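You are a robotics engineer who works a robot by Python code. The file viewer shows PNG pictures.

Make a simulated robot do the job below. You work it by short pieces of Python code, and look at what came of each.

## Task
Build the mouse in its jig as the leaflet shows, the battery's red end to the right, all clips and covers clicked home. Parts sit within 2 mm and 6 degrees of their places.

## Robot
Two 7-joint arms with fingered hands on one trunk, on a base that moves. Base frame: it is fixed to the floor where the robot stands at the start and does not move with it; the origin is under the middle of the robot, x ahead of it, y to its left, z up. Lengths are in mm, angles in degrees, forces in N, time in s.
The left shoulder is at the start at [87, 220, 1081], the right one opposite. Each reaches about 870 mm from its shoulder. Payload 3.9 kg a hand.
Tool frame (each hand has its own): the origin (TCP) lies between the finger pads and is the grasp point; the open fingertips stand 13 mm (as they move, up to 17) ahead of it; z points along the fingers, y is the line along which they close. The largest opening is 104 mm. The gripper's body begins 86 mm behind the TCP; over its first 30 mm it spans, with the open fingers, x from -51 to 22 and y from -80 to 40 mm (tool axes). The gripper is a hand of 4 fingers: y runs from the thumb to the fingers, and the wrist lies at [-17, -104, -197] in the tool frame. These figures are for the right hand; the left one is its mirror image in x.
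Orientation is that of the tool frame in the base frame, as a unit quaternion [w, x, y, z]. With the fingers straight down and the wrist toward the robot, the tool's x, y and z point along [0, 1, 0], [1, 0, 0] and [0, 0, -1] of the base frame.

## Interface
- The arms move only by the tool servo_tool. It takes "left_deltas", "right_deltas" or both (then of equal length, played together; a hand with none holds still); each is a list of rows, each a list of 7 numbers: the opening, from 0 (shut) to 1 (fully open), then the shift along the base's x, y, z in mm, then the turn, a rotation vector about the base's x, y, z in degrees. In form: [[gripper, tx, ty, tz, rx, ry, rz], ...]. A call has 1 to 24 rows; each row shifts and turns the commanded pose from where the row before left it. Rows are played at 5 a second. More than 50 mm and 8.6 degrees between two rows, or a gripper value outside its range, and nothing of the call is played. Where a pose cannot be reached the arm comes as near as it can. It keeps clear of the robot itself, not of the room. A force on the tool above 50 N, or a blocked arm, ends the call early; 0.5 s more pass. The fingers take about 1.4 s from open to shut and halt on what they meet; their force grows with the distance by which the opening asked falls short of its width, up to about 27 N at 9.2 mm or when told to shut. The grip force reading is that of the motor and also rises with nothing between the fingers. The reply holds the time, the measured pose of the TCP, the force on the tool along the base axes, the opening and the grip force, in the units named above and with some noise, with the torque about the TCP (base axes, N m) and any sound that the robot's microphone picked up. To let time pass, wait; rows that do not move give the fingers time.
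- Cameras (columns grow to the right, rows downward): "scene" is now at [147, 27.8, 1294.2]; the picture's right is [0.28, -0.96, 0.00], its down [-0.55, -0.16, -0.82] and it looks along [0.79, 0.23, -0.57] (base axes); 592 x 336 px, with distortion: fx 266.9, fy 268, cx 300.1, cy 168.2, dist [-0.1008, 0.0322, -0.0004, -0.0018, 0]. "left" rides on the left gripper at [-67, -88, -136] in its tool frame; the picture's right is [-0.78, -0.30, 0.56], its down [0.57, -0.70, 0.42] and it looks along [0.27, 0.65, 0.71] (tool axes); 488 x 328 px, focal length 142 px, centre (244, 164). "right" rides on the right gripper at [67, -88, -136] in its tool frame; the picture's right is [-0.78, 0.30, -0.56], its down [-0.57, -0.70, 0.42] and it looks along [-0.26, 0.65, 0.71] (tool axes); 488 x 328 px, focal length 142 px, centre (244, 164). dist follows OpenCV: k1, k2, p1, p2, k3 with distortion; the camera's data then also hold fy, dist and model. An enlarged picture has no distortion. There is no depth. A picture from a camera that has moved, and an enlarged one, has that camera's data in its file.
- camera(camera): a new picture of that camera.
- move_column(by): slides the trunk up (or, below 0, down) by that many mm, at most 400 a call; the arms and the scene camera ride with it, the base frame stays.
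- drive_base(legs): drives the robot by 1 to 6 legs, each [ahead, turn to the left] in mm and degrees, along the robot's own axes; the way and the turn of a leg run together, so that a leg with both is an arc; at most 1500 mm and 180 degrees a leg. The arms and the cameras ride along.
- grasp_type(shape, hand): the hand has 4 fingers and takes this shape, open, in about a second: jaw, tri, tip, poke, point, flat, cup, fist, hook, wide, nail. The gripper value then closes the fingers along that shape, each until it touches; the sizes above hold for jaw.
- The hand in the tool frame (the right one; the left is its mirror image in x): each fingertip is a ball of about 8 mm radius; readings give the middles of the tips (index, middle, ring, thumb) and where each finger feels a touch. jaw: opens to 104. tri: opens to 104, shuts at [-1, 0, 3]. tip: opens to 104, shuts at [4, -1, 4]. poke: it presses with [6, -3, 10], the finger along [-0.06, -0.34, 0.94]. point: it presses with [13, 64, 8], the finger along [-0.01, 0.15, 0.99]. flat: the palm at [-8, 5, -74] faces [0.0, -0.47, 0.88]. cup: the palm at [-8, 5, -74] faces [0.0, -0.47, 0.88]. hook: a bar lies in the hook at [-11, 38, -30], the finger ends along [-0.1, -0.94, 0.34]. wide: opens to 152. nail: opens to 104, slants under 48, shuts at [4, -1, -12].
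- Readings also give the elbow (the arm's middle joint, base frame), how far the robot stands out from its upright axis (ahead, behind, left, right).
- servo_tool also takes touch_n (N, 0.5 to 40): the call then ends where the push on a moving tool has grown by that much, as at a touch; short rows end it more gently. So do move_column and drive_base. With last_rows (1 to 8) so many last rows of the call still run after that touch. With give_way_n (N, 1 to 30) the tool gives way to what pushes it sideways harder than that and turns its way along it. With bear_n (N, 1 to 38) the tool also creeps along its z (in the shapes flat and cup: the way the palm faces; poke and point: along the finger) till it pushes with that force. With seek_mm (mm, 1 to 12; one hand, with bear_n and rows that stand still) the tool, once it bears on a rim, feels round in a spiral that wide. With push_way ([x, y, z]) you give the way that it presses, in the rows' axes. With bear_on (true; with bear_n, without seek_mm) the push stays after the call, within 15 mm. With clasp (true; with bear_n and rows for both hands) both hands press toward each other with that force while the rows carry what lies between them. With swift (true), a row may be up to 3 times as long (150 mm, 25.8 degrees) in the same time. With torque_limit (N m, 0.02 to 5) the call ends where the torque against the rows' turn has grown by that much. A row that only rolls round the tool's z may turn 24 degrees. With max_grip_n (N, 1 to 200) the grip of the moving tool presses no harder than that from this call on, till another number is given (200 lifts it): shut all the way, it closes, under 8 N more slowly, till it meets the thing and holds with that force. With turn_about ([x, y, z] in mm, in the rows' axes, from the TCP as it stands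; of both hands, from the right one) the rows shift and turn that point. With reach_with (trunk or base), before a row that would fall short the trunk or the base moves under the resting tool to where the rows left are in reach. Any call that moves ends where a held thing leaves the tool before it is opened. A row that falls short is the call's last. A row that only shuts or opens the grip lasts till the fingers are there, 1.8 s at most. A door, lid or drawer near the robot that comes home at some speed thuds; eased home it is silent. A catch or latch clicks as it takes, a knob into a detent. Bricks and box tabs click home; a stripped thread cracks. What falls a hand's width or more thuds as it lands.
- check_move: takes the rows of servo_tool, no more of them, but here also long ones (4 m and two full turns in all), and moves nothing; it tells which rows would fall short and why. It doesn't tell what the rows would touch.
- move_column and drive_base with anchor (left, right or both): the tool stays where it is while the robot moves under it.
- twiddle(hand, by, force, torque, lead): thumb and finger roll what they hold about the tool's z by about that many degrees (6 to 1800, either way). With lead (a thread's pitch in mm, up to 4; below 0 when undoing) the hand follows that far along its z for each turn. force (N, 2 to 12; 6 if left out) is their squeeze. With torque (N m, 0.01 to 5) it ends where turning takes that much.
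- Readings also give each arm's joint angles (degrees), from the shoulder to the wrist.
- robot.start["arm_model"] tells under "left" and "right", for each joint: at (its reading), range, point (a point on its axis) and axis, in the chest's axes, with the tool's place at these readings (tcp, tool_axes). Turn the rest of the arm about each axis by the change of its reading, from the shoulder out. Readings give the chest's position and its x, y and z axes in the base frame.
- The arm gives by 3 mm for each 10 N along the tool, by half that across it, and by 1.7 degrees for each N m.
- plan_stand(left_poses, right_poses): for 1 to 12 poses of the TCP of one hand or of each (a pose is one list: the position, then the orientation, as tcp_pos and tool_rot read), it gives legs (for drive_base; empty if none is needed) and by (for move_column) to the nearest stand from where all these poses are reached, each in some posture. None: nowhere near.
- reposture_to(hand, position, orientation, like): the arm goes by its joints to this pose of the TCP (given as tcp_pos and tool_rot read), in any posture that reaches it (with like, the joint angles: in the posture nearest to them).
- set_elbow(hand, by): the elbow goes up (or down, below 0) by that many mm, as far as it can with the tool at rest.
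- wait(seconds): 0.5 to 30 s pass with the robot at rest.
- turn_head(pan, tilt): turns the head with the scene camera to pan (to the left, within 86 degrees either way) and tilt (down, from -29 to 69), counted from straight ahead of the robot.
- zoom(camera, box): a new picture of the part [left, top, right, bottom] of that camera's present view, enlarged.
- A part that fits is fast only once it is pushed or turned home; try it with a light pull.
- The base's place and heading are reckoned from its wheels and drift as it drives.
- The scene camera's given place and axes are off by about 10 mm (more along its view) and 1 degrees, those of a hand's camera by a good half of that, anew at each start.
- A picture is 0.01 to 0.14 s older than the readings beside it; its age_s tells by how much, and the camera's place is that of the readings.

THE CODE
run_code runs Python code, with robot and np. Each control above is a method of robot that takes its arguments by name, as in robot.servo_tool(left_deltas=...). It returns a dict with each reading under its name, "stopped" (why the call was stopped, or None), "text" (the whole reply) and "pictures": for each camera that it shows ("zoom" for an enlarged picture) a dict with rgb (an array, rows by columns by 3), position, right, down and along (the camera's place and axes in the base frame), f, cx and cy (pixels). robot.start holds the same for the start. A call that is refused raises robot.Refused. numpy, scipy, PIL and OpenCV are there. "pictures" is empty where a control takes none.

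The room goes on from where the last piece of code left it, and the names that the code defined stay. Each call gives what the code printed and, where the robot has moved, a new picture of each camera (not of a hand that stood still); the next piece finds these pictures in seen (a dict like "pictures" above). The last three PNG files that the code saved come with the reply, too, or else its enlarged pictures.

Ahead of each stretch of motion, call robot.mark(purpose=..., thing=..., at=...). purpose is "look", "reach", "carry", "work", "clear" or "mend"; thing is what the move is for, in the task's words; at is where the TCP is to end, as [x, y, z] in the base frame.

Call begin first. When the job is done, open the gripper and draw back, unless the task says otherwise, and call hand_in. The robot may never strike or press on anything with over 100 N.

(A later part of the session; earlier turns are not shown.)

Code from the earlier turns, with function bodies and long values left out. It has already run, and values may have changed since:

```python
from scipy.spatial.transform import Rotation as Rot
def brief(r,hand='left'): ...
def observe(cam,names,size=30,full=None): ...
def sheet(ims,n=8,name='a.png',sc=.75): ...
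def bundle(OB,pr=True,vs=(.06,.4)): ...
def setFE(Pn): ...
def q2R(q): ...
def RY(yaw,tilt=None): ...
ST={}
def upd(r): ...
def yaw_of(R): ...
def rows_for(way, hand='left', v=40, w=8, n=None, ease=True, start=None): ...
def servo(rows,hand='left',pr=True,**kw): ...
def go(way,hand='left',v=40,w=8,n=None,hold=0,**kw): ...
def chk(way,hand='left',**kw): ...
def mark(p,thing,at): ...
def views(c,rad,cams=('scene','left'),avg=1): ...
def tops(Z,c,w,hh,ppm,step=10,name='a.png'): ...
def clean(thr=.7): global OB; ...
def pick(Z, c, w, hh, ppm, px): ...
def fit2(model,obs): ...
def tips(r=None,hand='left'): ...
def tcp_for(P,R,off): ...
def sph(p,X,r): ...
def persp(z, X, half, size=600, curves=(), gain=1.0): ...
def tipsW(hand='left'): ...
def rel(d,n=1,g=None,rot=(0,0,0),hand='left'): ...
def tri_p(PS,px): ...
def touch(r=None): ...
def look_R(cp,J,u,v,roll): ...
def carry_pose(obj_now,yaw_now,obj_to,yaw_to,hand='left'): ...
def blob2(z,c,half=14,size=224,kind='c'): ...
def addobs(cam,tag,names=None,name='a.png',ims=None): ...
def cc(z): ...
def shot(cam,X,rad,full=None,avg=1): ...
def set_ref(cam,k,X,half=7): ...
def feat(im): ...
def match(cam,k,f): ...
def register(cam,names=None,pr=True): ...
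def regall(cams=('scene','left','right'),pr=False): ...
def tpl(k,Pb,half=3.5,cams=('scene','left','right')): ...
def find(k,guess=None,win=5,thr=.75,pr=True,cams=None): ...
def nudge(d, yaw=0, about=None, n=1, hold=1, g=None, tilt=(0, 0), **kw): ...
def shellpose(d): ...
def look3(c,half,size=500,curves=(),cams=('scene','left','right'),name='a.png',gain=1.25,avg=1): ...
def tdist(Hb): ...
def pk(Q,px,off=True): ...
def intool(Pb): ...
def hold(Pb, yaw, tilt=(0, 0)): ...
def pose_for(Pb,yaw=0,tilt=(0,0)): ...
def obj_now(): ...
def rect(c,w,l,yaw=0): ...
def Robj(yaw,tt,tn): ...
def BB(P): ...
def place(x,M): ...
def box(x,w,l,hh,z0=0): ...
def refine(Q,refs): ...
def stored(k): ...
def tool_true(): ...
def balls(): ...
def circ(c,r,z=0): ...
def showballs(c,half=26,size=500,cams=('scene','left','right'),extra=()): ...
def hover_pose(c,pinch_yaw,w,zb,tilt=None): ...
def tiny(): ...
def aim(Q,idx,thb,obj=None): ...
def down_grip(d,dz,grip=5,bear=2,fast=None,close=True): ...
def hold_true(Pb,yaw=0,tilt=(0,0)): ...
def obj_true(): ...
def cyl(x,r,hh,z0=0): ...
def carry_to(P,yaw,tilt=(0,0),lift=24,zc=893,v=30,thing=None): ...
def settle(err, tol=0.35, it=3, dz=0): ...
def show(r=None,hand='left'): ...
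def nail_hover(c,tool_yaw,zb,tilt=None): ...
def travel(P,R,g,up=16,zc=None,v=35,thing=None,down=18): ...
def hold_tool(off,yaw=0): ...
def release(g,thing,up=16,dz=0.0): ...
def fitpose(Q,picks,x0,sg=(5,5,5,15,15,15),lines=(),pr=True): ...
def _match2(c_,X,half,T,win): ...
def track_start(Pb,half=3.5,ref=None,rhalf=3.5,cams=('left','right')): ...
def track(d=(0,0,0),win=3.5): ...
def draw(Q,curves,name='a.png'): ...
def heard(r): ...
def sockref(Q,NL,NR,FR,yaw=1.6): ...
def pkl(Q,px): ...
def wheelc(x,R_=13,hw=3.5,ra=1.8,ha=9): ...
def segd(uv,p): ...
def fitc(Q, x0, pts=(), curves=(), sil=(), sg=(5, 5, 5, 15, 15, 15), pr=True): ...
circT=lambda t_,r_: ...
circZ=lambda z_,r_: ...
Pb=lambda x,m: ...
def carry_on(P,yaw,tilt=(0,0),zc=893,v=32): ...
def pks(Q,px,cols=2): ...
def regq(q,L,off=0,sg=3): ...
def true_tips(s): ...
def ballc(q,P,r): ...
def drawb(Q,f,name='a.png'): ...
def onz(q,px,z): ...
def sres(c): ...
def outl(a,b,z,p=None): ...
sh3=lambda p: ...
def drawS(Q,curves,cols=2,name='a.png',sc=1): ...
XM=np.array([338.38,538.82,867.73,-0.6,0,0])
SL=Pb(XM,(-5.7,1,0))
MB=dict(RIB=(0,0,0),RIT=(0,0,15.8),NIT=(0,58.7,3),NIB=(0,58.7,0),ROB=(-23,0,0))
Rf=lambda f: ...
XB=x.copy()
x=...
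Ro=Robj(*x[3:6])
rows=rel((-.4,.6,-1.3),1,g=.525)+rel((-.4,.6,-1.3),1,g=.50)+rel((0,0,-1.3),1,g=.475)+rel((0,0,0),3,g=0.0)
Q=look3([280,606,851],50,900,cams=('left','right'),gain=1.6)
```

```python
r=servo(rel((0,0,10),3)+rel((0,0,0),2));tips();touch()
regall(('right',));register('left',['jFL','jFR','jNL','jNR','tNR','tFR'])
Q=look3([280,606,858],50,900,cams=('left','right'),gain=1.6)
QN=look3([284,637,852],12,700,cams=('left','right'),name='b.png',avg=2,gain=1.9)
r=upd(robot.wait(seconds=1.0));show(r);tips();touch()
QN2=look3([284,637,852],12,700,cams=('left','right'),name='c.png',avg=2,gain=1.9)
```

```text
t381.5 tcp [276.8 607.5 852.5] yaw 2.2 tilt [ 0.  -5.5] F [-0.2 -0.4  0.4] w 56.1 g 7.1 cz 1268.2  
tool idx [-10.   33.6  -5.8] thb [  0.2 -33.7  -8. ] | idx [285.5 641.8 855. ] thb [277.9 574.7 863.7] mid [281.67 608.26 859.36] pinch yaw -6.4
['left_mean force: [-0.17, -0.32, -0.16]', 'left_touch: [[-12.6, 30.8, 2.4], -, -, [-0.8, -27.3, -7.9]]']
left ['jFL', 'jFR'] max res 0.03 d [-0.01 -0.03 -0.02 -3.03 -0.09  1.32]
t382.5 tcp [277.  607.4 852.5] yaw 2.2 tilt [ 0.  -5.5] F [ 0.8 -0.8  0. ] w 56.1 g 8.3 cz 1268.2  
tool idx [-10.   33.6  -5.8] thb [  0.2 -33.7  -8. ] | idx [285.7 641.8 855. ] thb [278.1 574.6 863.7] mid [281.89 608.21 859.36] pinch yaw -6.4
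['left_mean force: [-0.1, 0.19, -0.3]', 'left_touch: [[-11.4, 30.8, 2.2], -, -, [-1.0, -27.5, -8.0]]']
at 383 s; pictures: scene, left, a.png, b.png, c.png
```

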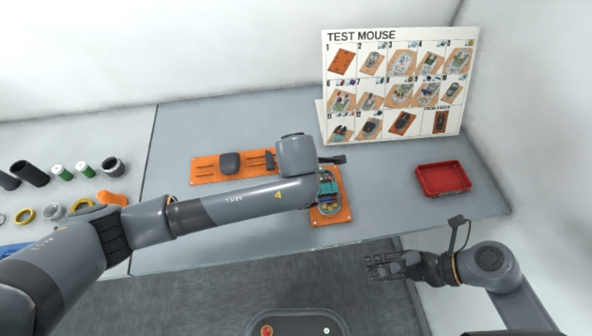

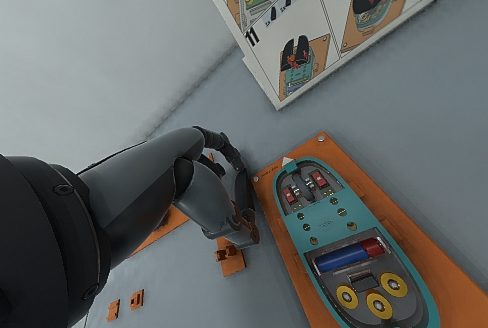

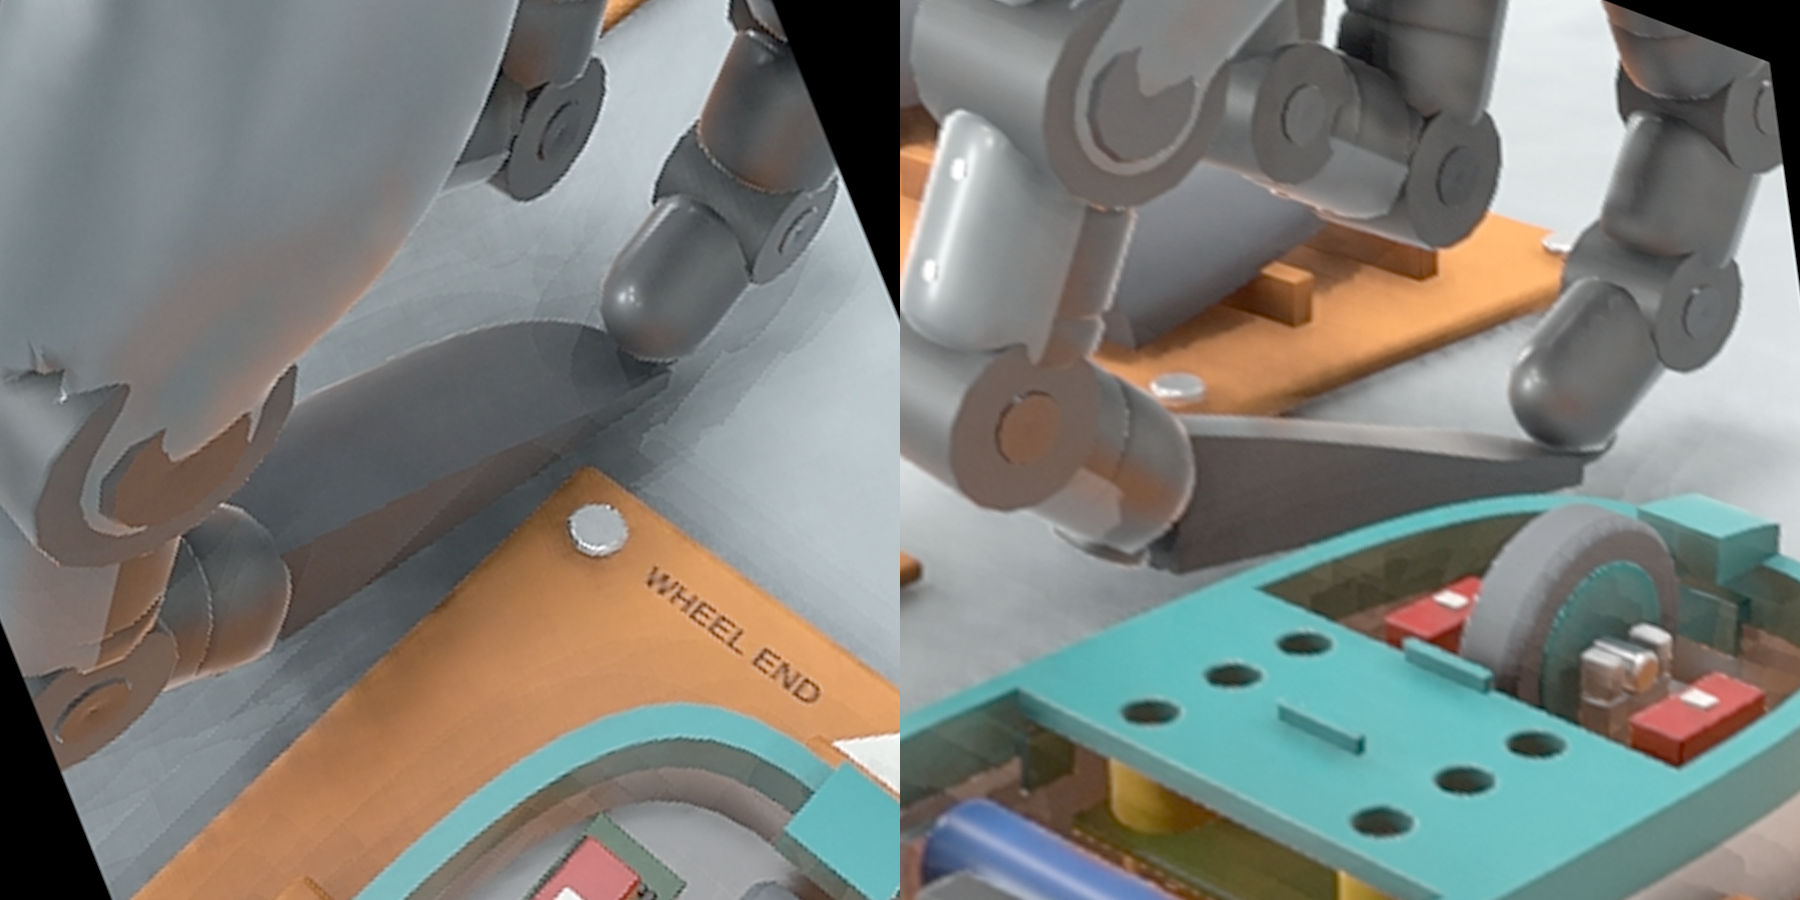

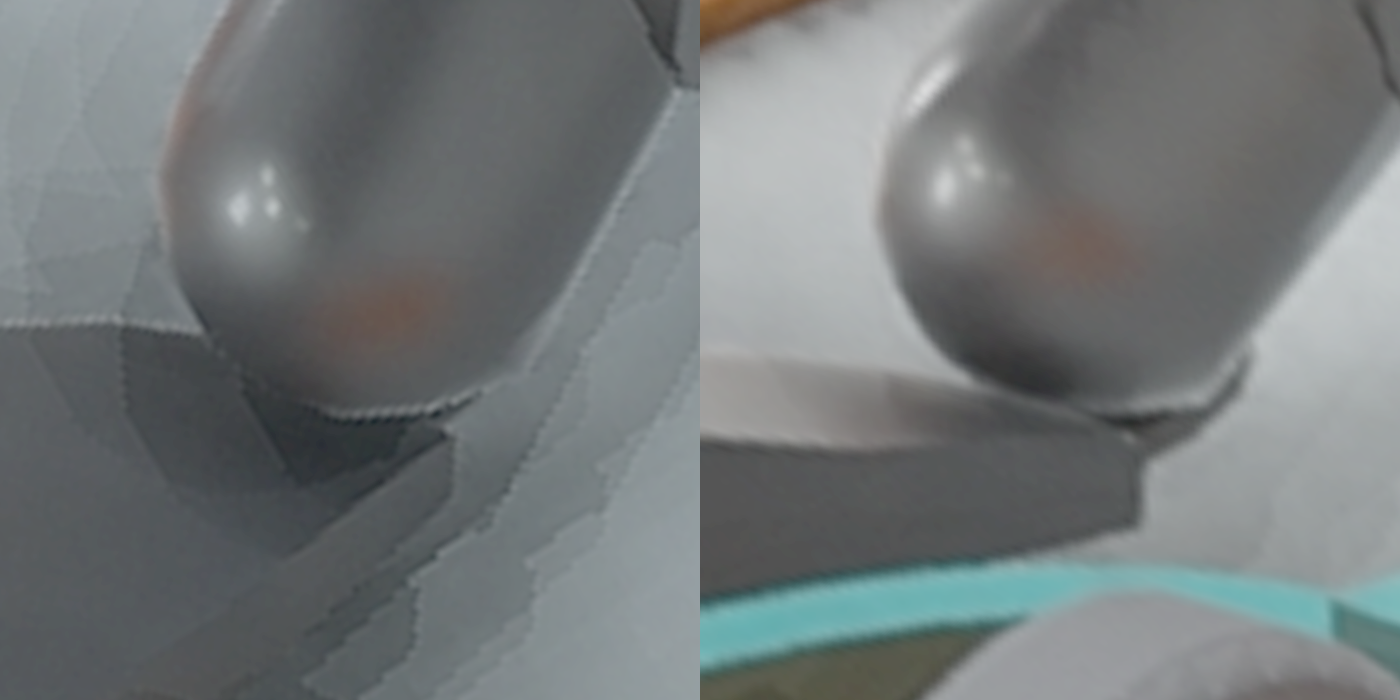

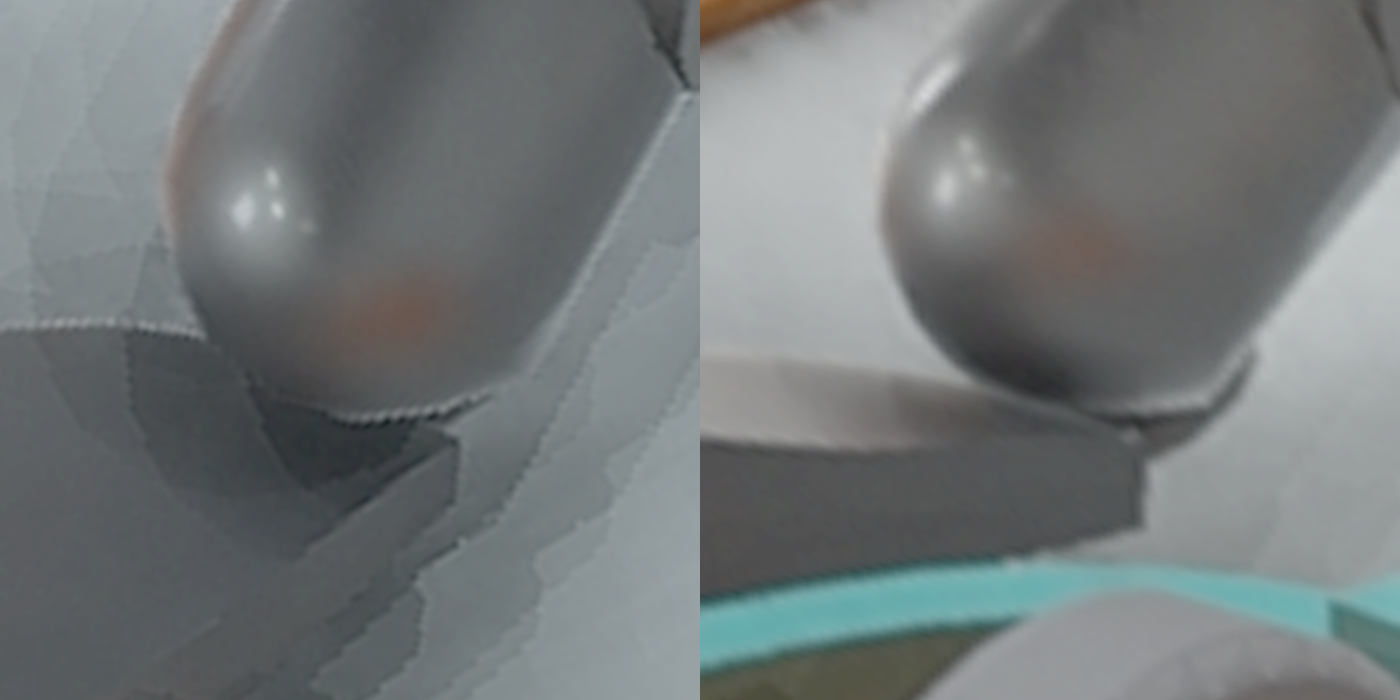

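```python
Q=look3([280,606,858],50,900,cams=('left','right'),gain=1.6,name=None,avg=2)
QR=look3([280,582,858],14,700,cams=('left','right'),gain=1.9,name='b.png',avg=3)
print(pk(QN2,[(457,440),(1146,457)]),pk(QN2,[(455,497),(1143,522)]))
```

```text
(array([287.88, 637.58, 848.89]), 0.07) (array([288.32, 636.82, 846.83]), 0.03)
at 383 s; pictures: b.png
```

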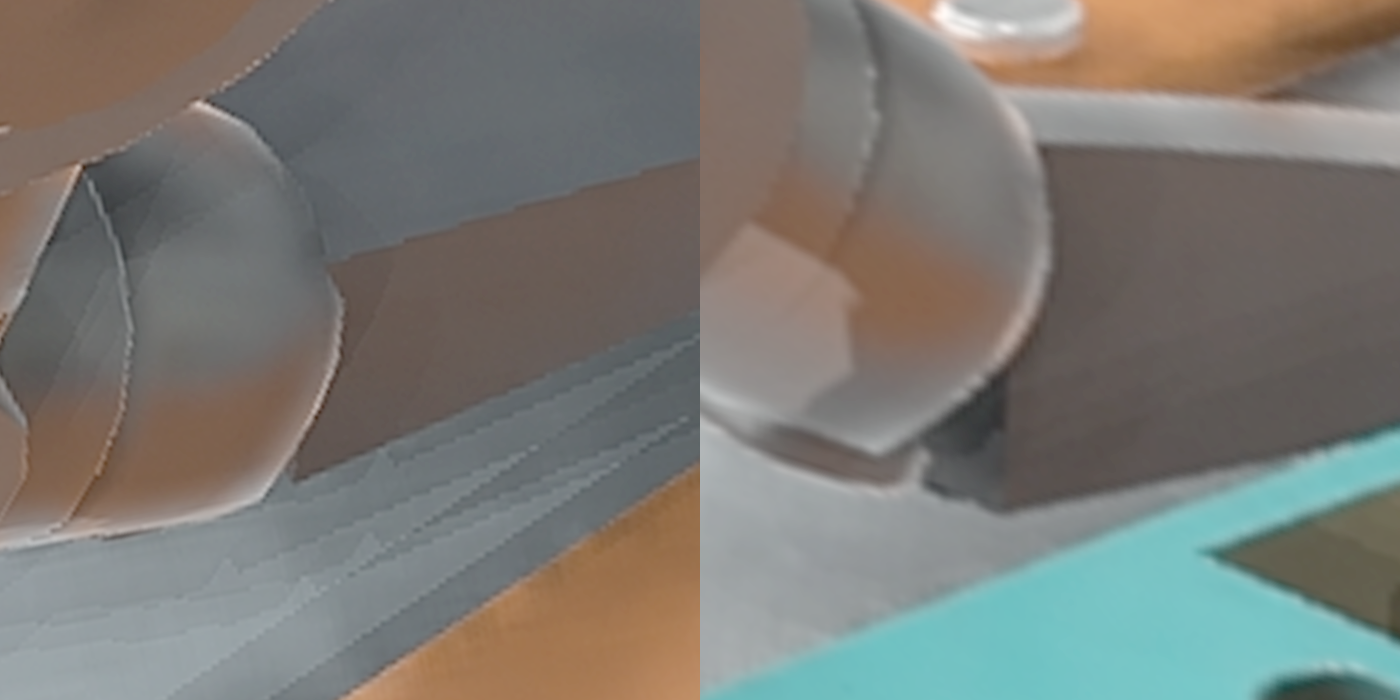

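```python
rib,e=pk(QR,[(294,481),(1005,513)]);print(rib,e)
x=fitpose(QR,[(MB['RIB'],[(294,481),(1005,513)])],[*rib,-6,-4,-2],sg=(5,5,5,.5,.5,10),lines=[(((0,0,15.8),(0,10,14)),[(335,263),(1045,143)])])
nib=np.array([288.2,637.0,846.8]);d=nib-rib
yaw=np.degrees(np.arctan2(-d[0],d[1]));pit=np.degrees(np.arctan2(d[2],np.hypot(d[0],d[1])));print(yaw,pit,np.linalg.norm(d))
```

```text
[281.01 578.49 852.28] 0.05
pose [280.98 578.51 852.24  -6.    -3.99   0.52] sd [0.14 0.13 0.14 0.5  0.5  0.67] maxres 0.05
-7.005667895016491 -5.3109497509400905 59.204278561603964
at 383 s; pictures: none, as the robot has not moved
```

```python
hold((281.0,578.5,852.27),-7.0,(-5.3,-0.5))
p1,R1=pose_for(SL+[-0.8,0,13],-0.6);p0,R0=ST['left']
Rf=lambda f:Rot.from_rotvec(Rot.from_matrix(R1@R0.T).as_rotvec()*f).as_matrix()@R0
mark('carry','left button',p1)
a=p0+[0,0,16];b=p0*.8+p1*.2;b[2]=p1[2]+1;c=p0*.3+p1*.7;c[2]=p1[2]+4
r=go([(a,Rf(.15),None),(b,Rf(.6),None),(c,R1,None),(p1,R1,None)],v=13,hold=1);tips();touch()
regall(('right',));register('left',['jFL','jFR','jNL','jNR','tNR','tFR'])
Q=look3(SL+[-2,26,10],48,900,cams=('left','right'),gain=1.5)
```

```text
t384.4 tcp [324.7 568.1 884.5] yaw 8.6 tilt [-0.6 -0.1] F [ 0.2 -0.3 -0.7] w 56.1 g 8.1 cz 1268.4  
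tool idx [-10.   33.6  -5.8] thb [  0.2 -33.7  -8. ] | idx [329.6 602.9 890.2] thb [329.6 534.8 892.5] mid [329.63 568.82 891.35] pinch yaw 0.0
['left_touch: [[-11.8, 31.1, 1.3], -, -, [-0.5, -26.9, -8.5]]']
left ['jFR', 'jNL', 'jNR'] max res 0.03 d [ 0.01 -0.05 -0.02 -2.23 -1.08  1.73]
at 384 s; pictures: scene, left, a.png
```

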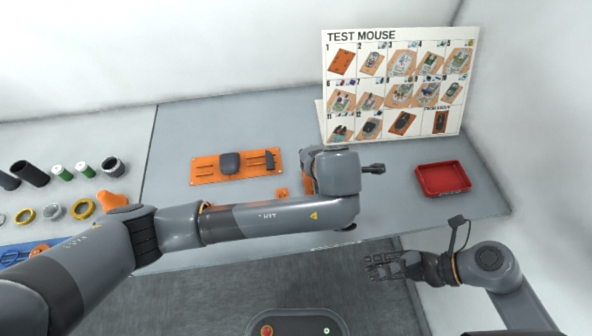

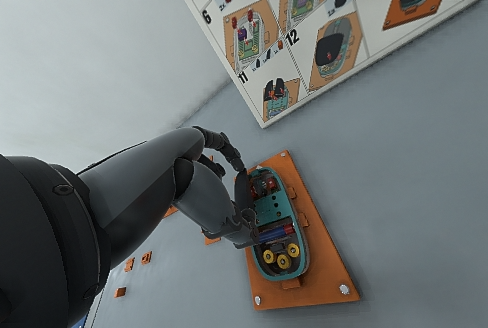

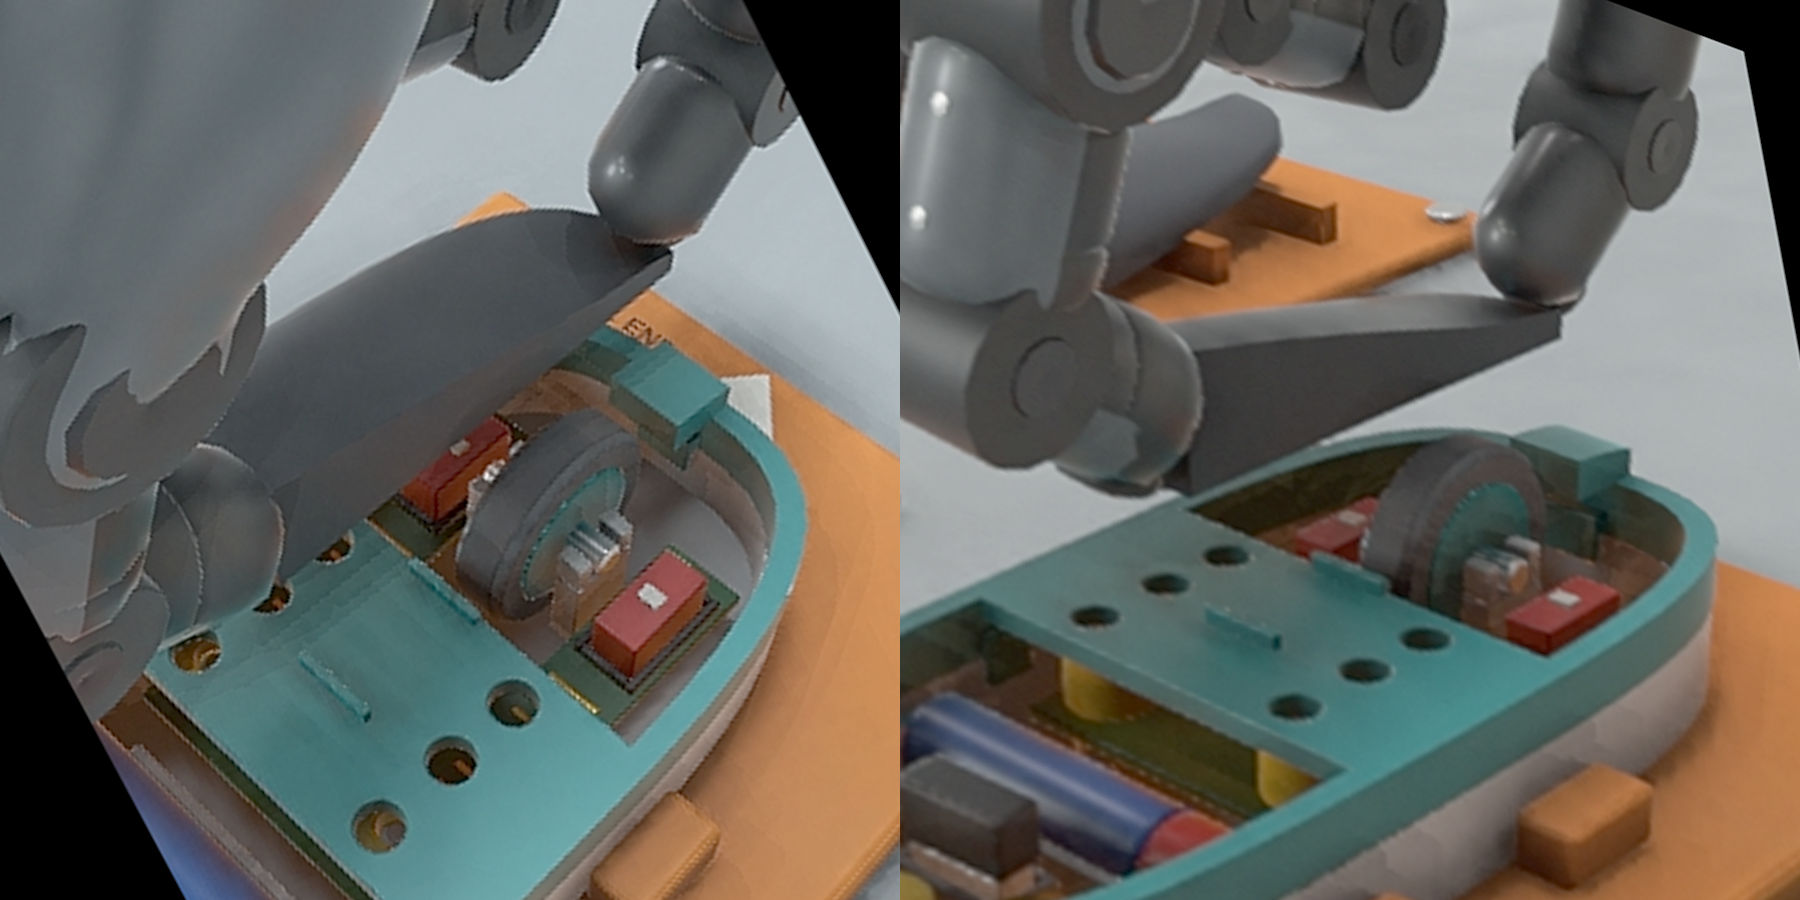

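```python
HO={k:Pb(XM,(sx*14,n_,0)) for k,sx,n_ in [('L1',-1,14),('L2',-1,5),('L3',-1,-5),('R1',1,14),('R2',1,5),('R3',1,-5)]}
refine(Q,[(HO['R1'],[(513,703),(1426,638)]),(HO['R2'],[(451,760),(1366,670)]),(HO['R3'],[(380,826),(1295,707)]),(HO['L3'],[(196,652),(1095,616)]),(HO['L1'],[None,(1226,555)])])
for nm,px in dict(rib=[(283,583),(1191,498)],nit=[(672,250),(1561,314)],nib=[(671,269),(1560,338)]).items(): print(nm,pk(Q,px))
print('want',SL,Pb(XM,(-5.7,59.8,0)),'pred',obj_now())
QR=look3(SL+[-1,3,14],14,700,cams=('left','right'),gain=1.9,name='b.png',avg=3)
```

```text
view 0 [[-0.1, 0.2], [-0.16, 0.18], [-0.11, 0.11], [0.07, 0.3]]
view 1 [[0.06, -0.16], [0.06, -0.12], [-0.07, -0.1], [-0.01, -0.2], [0.0, -0.22]]
rib (array([331.36, 541.31, 880.61]), 0.13)
nit (array([332.07, 600.53, 883.4 ]), 0.02)
nib (array([332.32, 600.34, 880.59]), 0.13)
want [332.69078432 539.87963434 867.73      ] [333.30652522 598.6764103  867.73      ] pred [331.84051445 539.98932933 881.47041866]
at 384 s; pictures: b.png
```

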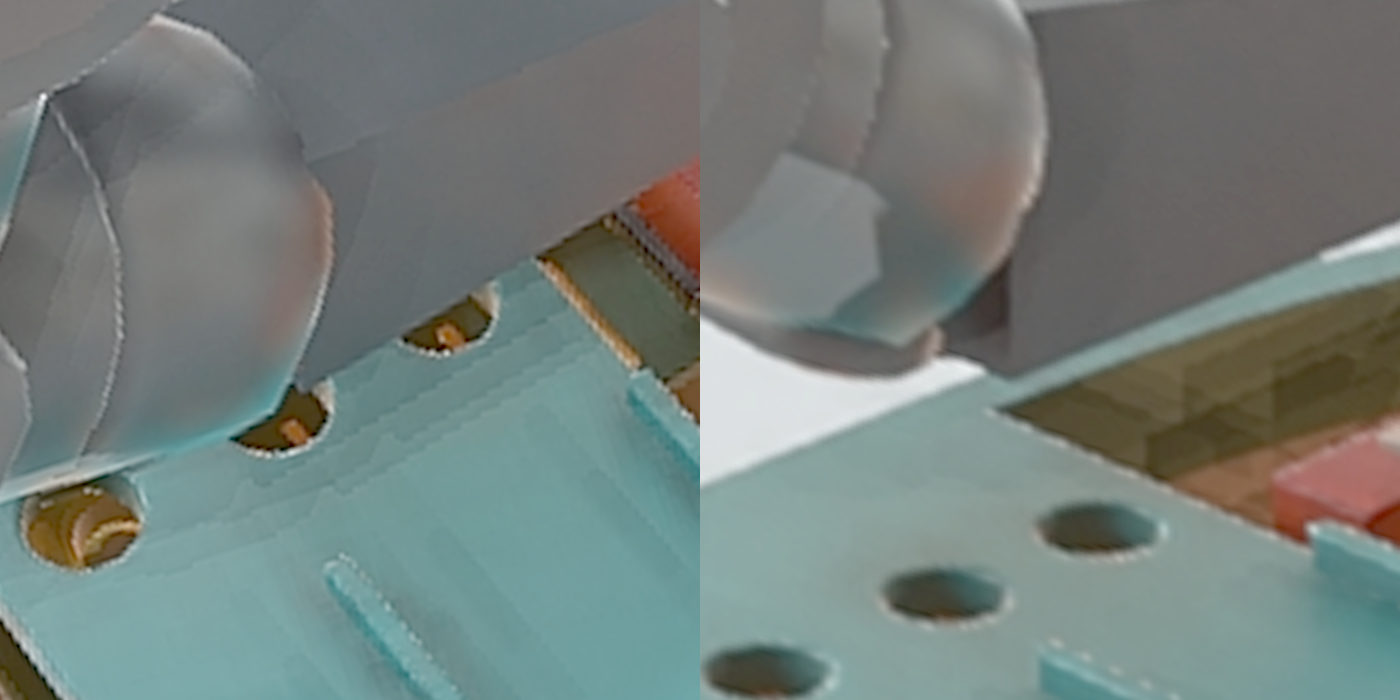

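```python
r=nudge((1.1,-1.5,-7.2),yaw=0.3,about=(331.8,570,880.6),n=3,hold=1);touch()
regall(('right',));register('left',['jFL','jFR','jNL','jNR','tNR','tFR'])
Q=look3(SL+[-2,26,6],48,900,cams=('left','right'),gain=1.5,avg=2)
```

```text
t385.4 tcp [325.9 566.2 876.7] yaw 9.1 tilt [-0.4 -0.1] F [ 0.2 -0.3 -0.1] w 56.1 g 8.2 cz 1268.4  
   asked [ 1.11 -1.54 -7.2 ] read [ 1.17 -1.88 -7.8 ]
['left_touch: [[-11.3, 31.4, 2.2], -, -, [-0.9, -27.3, -7.5]]']
left ['jFR', 'jNL', 'jNR'] max res 0.05 d [ 0.08  0.03  0.15 -2.56 -0.66  2.27]
at 385 s; pictures: scene, left, a.png
```

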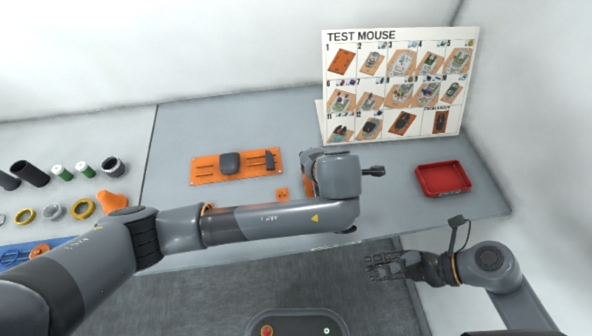

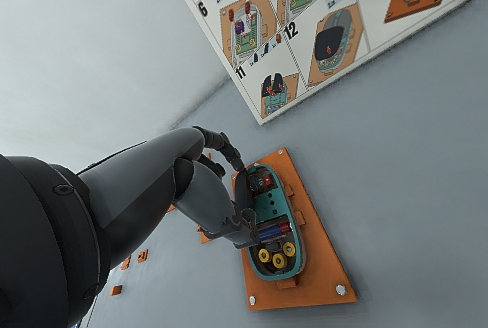

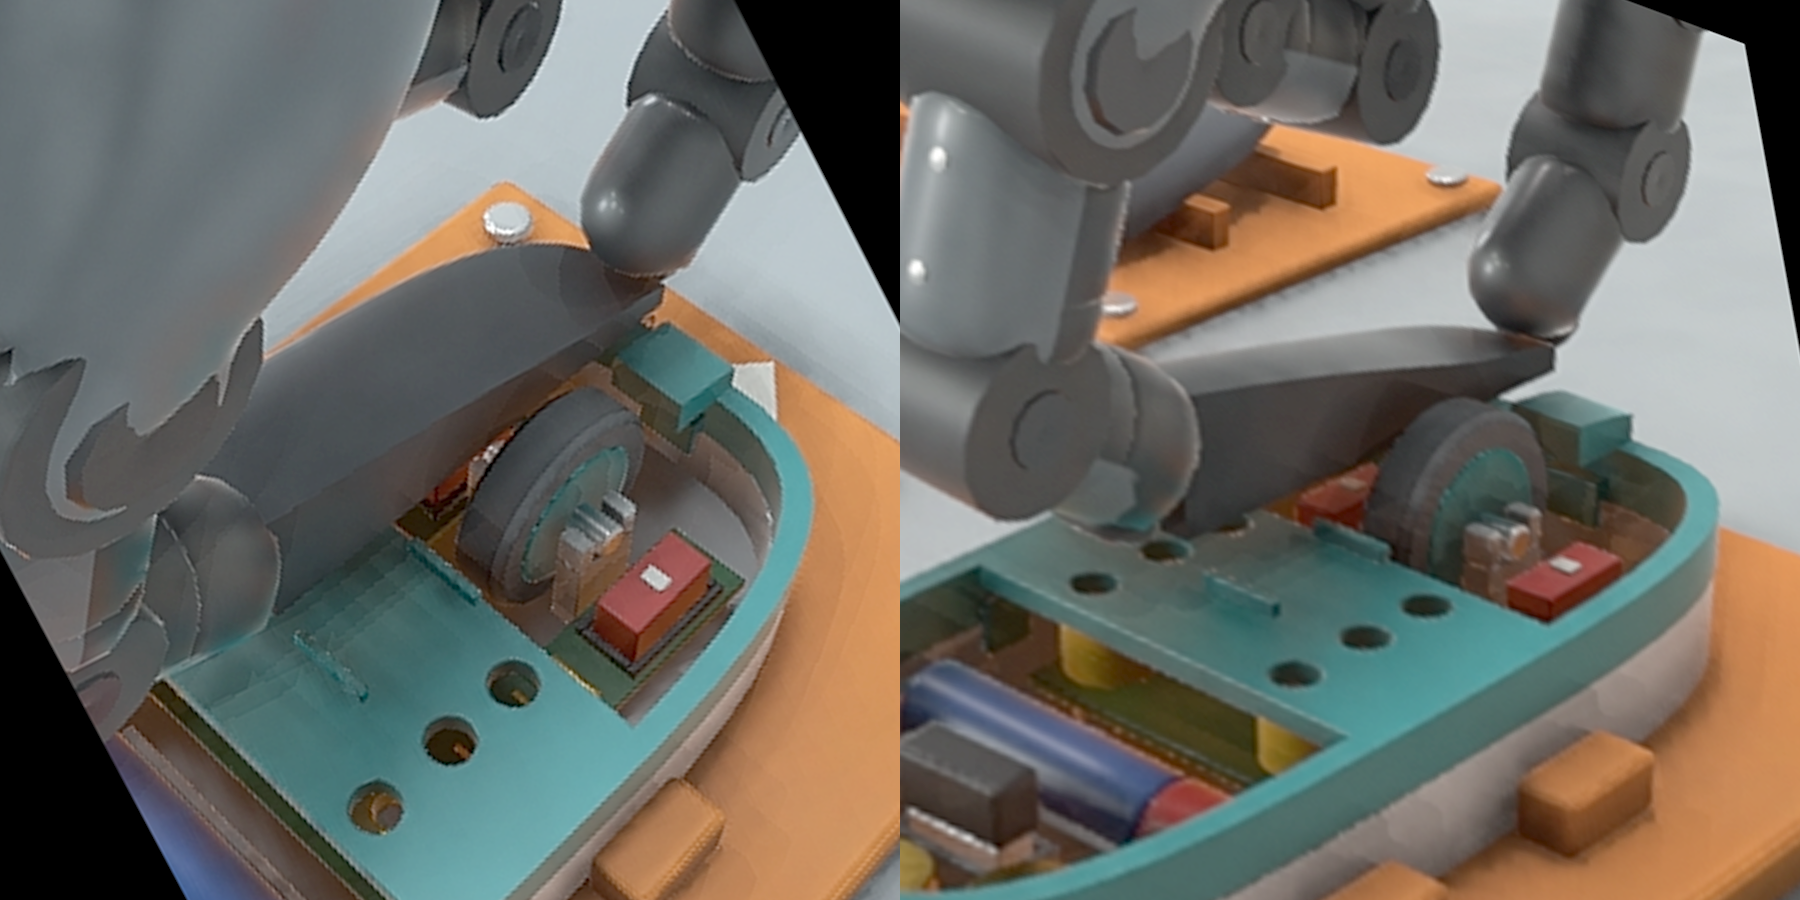

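```python
refine(Q,[(HO['R1'],[(512,683),(1427,606)]),(HO['R2'],[(449,740),(1366,637)]),(HO['R3'],[(375,806),(1297,674)]),(HO['L3'],[None,(1093,583)])])
for nm,px in dict(rib=[(275,618),(1187,539)],nit=[(664,285),(1555,347)],nib=[(662,305),(1554,371)]).items(): print(nm,pk(Q,px))
print('want',SL,Pb(XM,(-5.7,59.8,0)))
QR=look3(SL+[-3,3,5],12,700,cams=('left','right'),gain=2.2,name='b.png',avg=4)
```

```text
view 0 [[-0.22, 0.13], [-0.21, 0.1], [-0.23, -0.01]]
view 1 [[0.12, -0.03], [0.04, -0.1], [0.14, -0.1], [-0.1, -0.16]]
rib (array([332.84, 538.99, 873.69]), 0.09)
nit (array([332.86, 598.68, 875.93]), 0.15)
nib (array([333.25, 598.21, 873.23]), 0.2)
want [332.69078432 539.87963434 867.73      ] [333.30652522 598.6764103  867.73      ]
at 385 s; pictures: b.png
```

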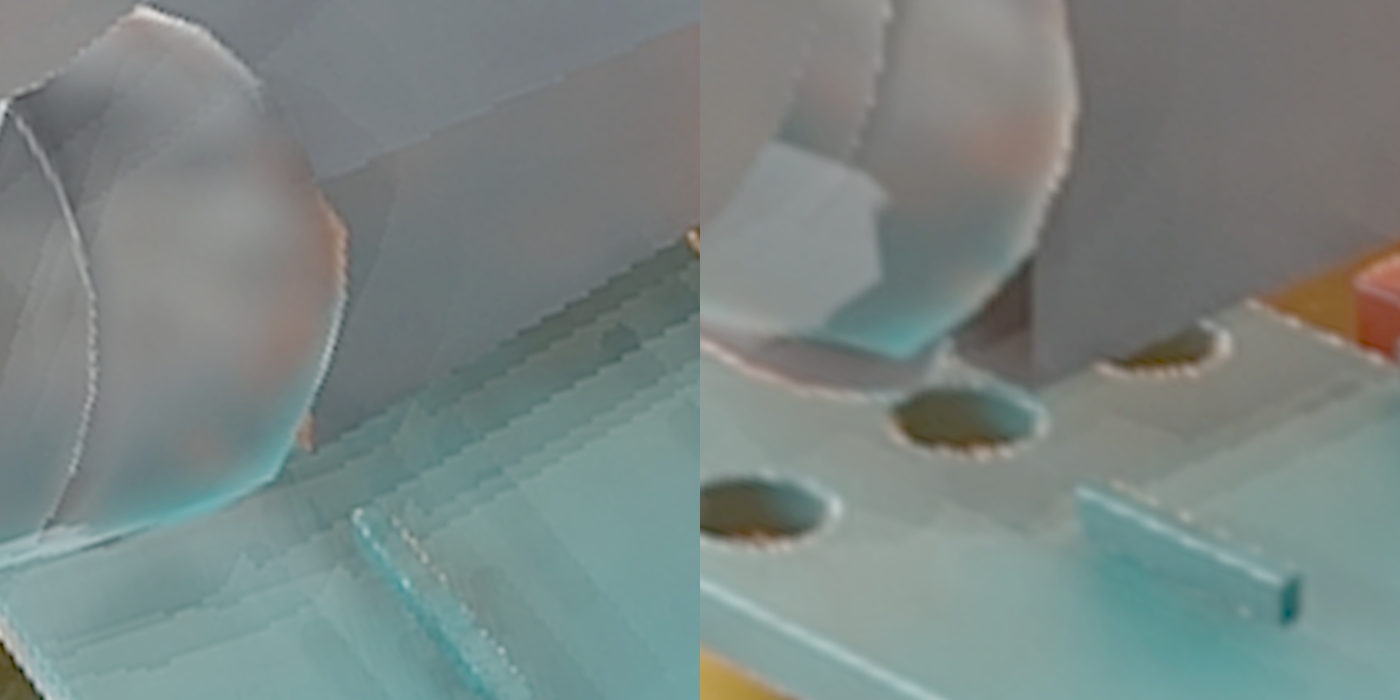

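```python
mark('work','left button',ST['left'][0]-[0,0,6])
r=servo(rel((-0.1,.6,-1),1)+rel((0,0,-8),8),touch_n=4);heard(r);tips();touch()
regall(('right',));register('left',['jFL','jFR','jNL','jNR','tNR','tFR'])
Q=look3(SL+[-2,26,4],48,900,cams=('left','right'),gain=1.5,avg=2)
```

```text
t387.8 tcp [324.3 566.4 870.4] yaw 9.1 tilt [-0.4  0. ] F [ 0.2 -1.   1. ] w 56.1 g 8.0 cz 1268.3 STOP stopped in row 9 (left hand): the force on the tool changed by as much as w ['heard: snap']
HEARD: ['heard: snap']
tool idx [-10.   33.6  -5.8] thb [  0.2 -33.7  -8. ] | idx [328.9 601.1 876.2] thb [329.5 533.1 878.3] mid [329.2  567.11 877.27] pinch yaw 0.5
['left_touch: [[-12.0, 30.9, 1.2], -, -, [-0.7, -27.6, -8.2]]']
left ['jFL', 'jFR', 'jNL', 'jNR'] max res 0.13 d [-0.02  0.02 -0.02 -3.39  0.88  2.22]
at 388 s; pictures: scene, left, a.png
```

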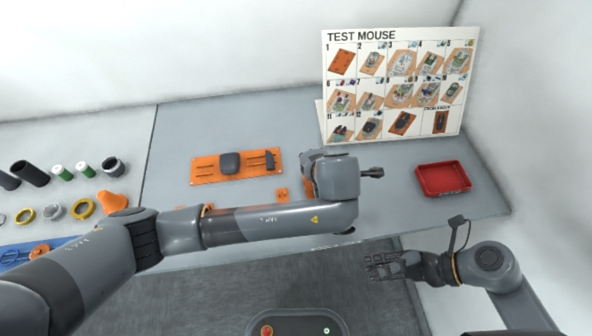

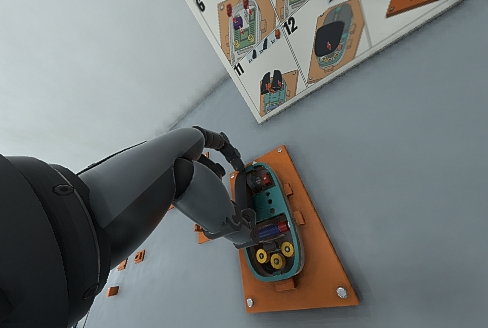

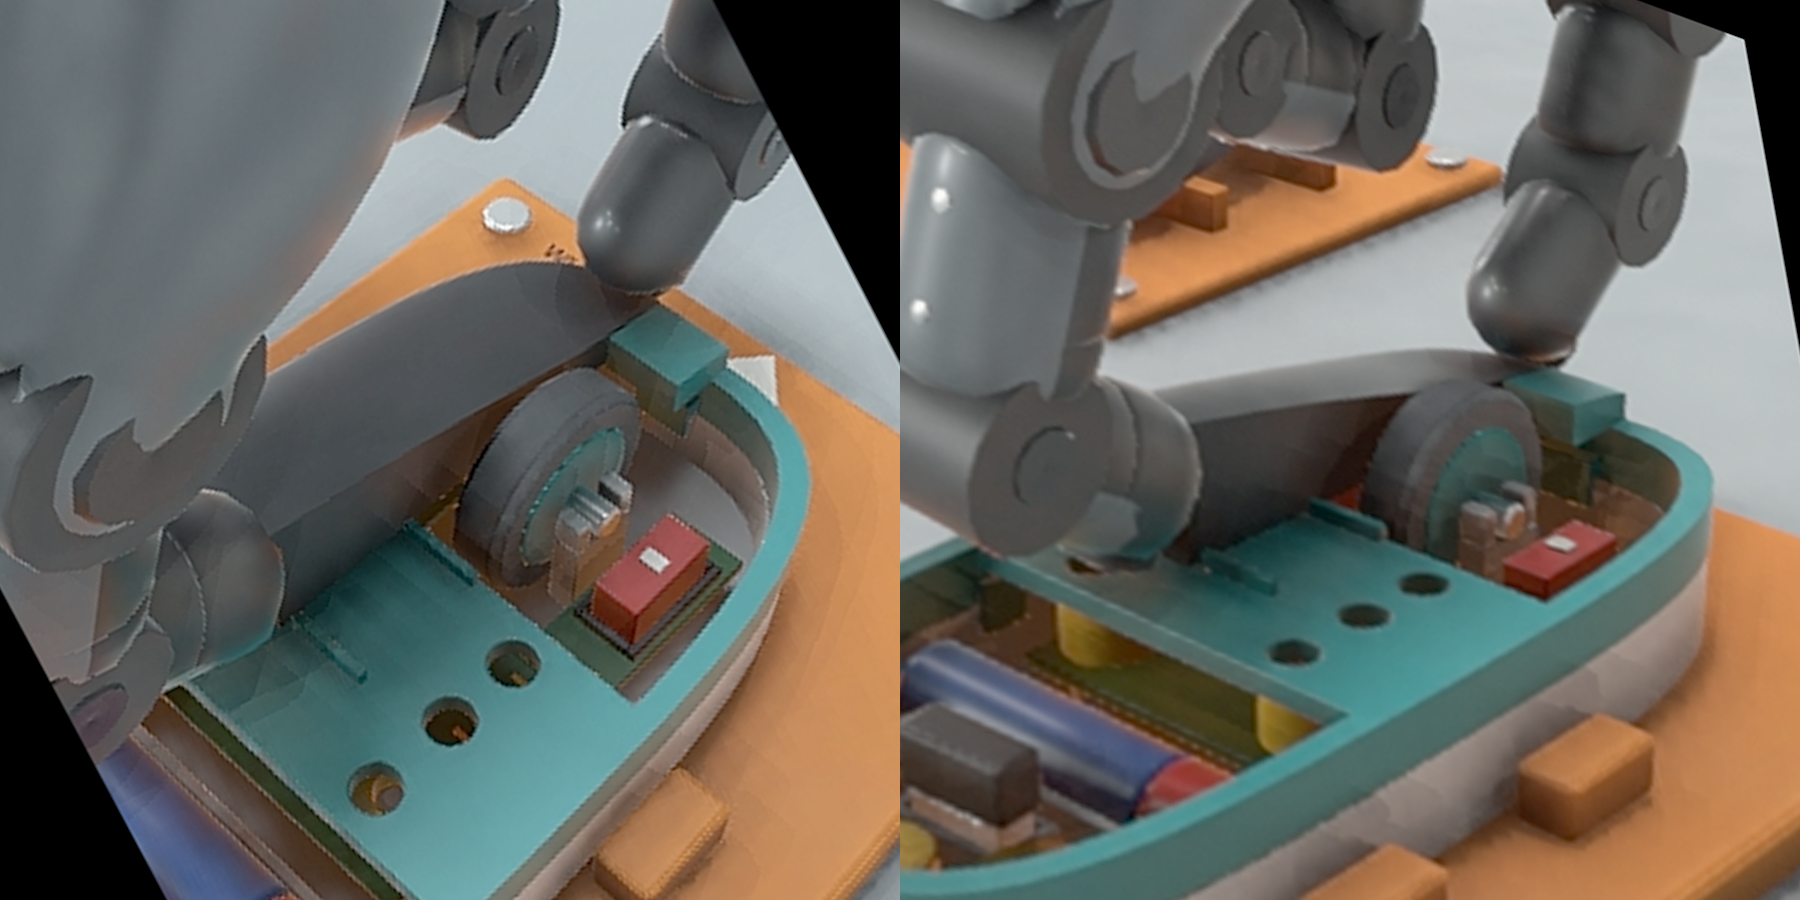

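```python
MR={k:(-v[0],v[1],v[2]) for k,v in MB.items()};MR['NIT']=(0,59,3);MR['NIB']=(0,59,0)
XR=np.array([195.76,630.65,848.4,-1.4,6.5,0.3])
Ig=Pb(XR,(5.5,61.8,9.2));Tg=Pb(XR,(4.5,-11.2,11));print(Ig,Tg)
r=release(.56,'left button',dz=1.0);r=servo(rel((0,0,1),1));tips();touch()
R=RY(5.8,(6.3,0,0));P=tcp_for((Ig+Tg)/2+[0,0,13],R,(-4.8,-2.6,-5.8))
r=travel(P,R,.56,up=14,zc=900,v=34,thing='right button',down=12);tips()
regall(('right',));register('left',['tFL','tFR','tNL','tNR','jFL','jNL'])
Q=look3([202,657,865],50,900,cams=('left','right'),gain=1.5,avg=2)
```

```text
[202.83452811 690.86151348 864.48274529] [200.03907612 618.17210265 858.02712757]
t388.7 tcp [324.9 564.8 871.7] yaw 9.1 tilt [-0.4  0. ] F [ 0.2 -0.5  2.8] w 58.3 g 0.2 cz 1268.4  
t389.4 tcp [324.7 566.4 872.4] yaw 9.1 tilt [-0.5 -0.1] F [ 0.5 -1.8 -0.8] w 58.3 g 0.0 cz 1268.3  
tool idx [-9.9 34.6 -4.4] thb [ -0.5 -34.9  -6.7] | idx [329.1 602.2 876.7] thb [330.8 532.1 879.1] mid [329.92 567.11 877.91] pinch yaw 1.4
['left_touch: [-, -, -, [-0.3, -27.6, -6.4]]']
t391.2 tcp [196.6 659.  868.9] yaw 6.0 tilt [0. 6.] F [-0.9  0.2 -0.3] w 58.6 g 0.0 cz 1268.4  
tool idx [-9.8 35.  -4.7] thb [ -0.6 -37.3  -5.6] | idx [202.8 694.1 877.3] thb [201.1 621.6 870.6] mid [201.93 657.86 873.96] pinch yaw -1.3
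left ['tFR', 'tNR', 'jFL'] max res 0.10 d [ 0.03  0.01  0.04 -3.15 -1.4   1.84]
at 391 s; pictures: scene, left, a.png
```

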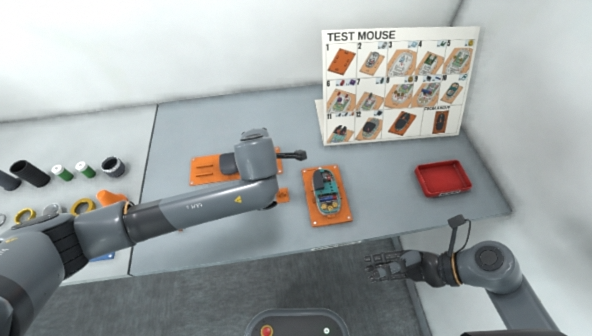

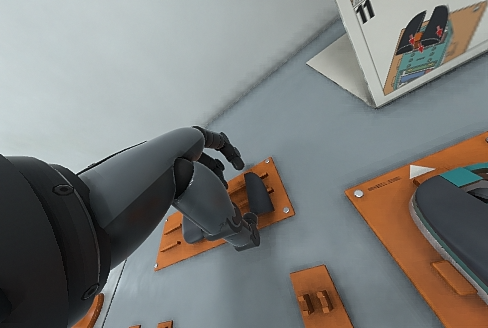

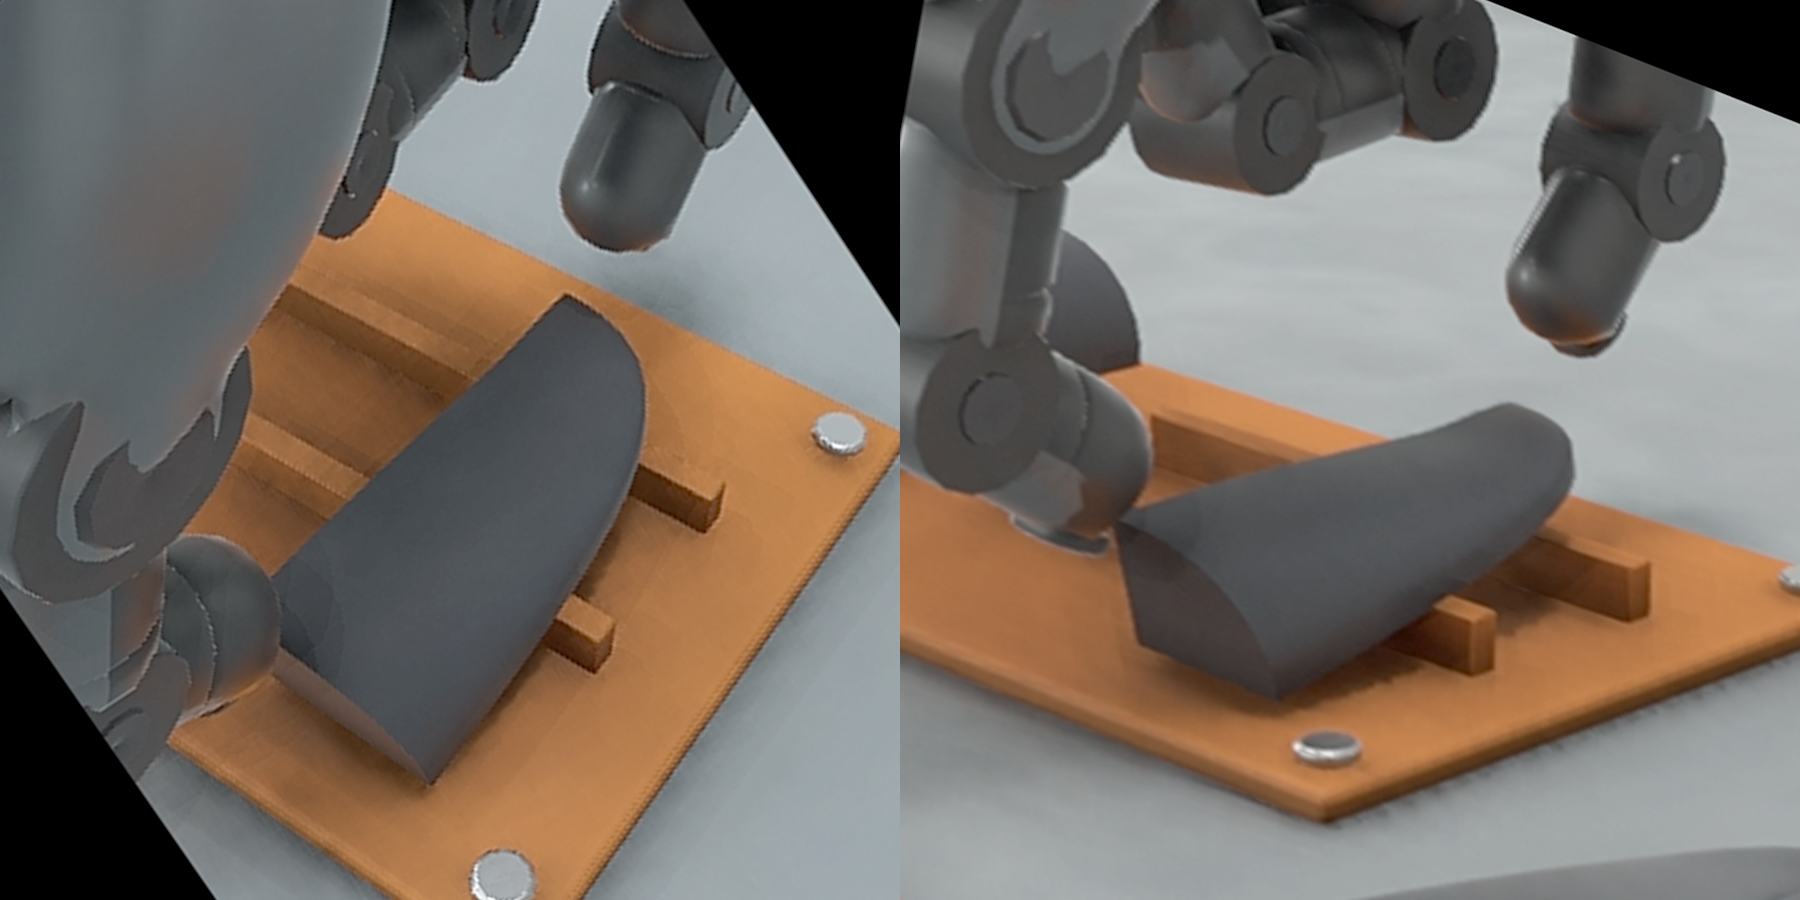

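```python
m=aim(Q,[(619,193),(1567,284)],[(192,622),(1078,458)])
x=fitpose(Q,[(MR['ROB'],[(431,784),(1277,702)]),(MR['NIT'],[(567,295),(1505,403)]),(MR['RIT'],[None,(1117,522)]),(MR['RIB'],[None,(1139,643)])],[195.8,630.9,846.9,-1.4,12.8,0])
for k in MR: print(k,Pb(x,MR[k]).round(2))
print((Ig+Tg)/2-m)
regall(('scene',))
QJ=look3([338,548,868],60,900,cams=('scene','right'),name='b.png',gain=1.4,avg=2)
LBm=lambda k:Pb(XM,np.array(MB[k])+[-5.7,.85,0])
draw(QJ,[BB(np.array([LBm(k) for k in ('ROB','RIB','RIT')])),BB(np.array([LBm(k) for k in ('RIB','NIB','NIT')]))],'b.png')
```

```text
idx [200.69 692.94 877.07] 0.14 thb [198.37 620.28 871.25] 0.41 mid [199.53 656.61 874.16] yaw -1.8 gap 58.2 | vs reading [-2.4 -1.2  0.2] true tool [-9.7 30.8 -3.5] [  0.1 -41.4  -5.3]
pose [195.9  630.88 847.05  -1.29  12.72   0.63] sd [0.15 0.15 0.16 0.2  0.2  0.54] maxres 0.89
RIB [195.9  630.88 847.05]
RIT [196.07 627.4  862.46]
NIT [197.34 687.76 862.94]
NIB [197.3  688.42 860.02]
ROB [218.89 630.4  846.68]
[  1.90680211  -2.09319193 -12.90506357]
at 391 s; pictures: b.png
```

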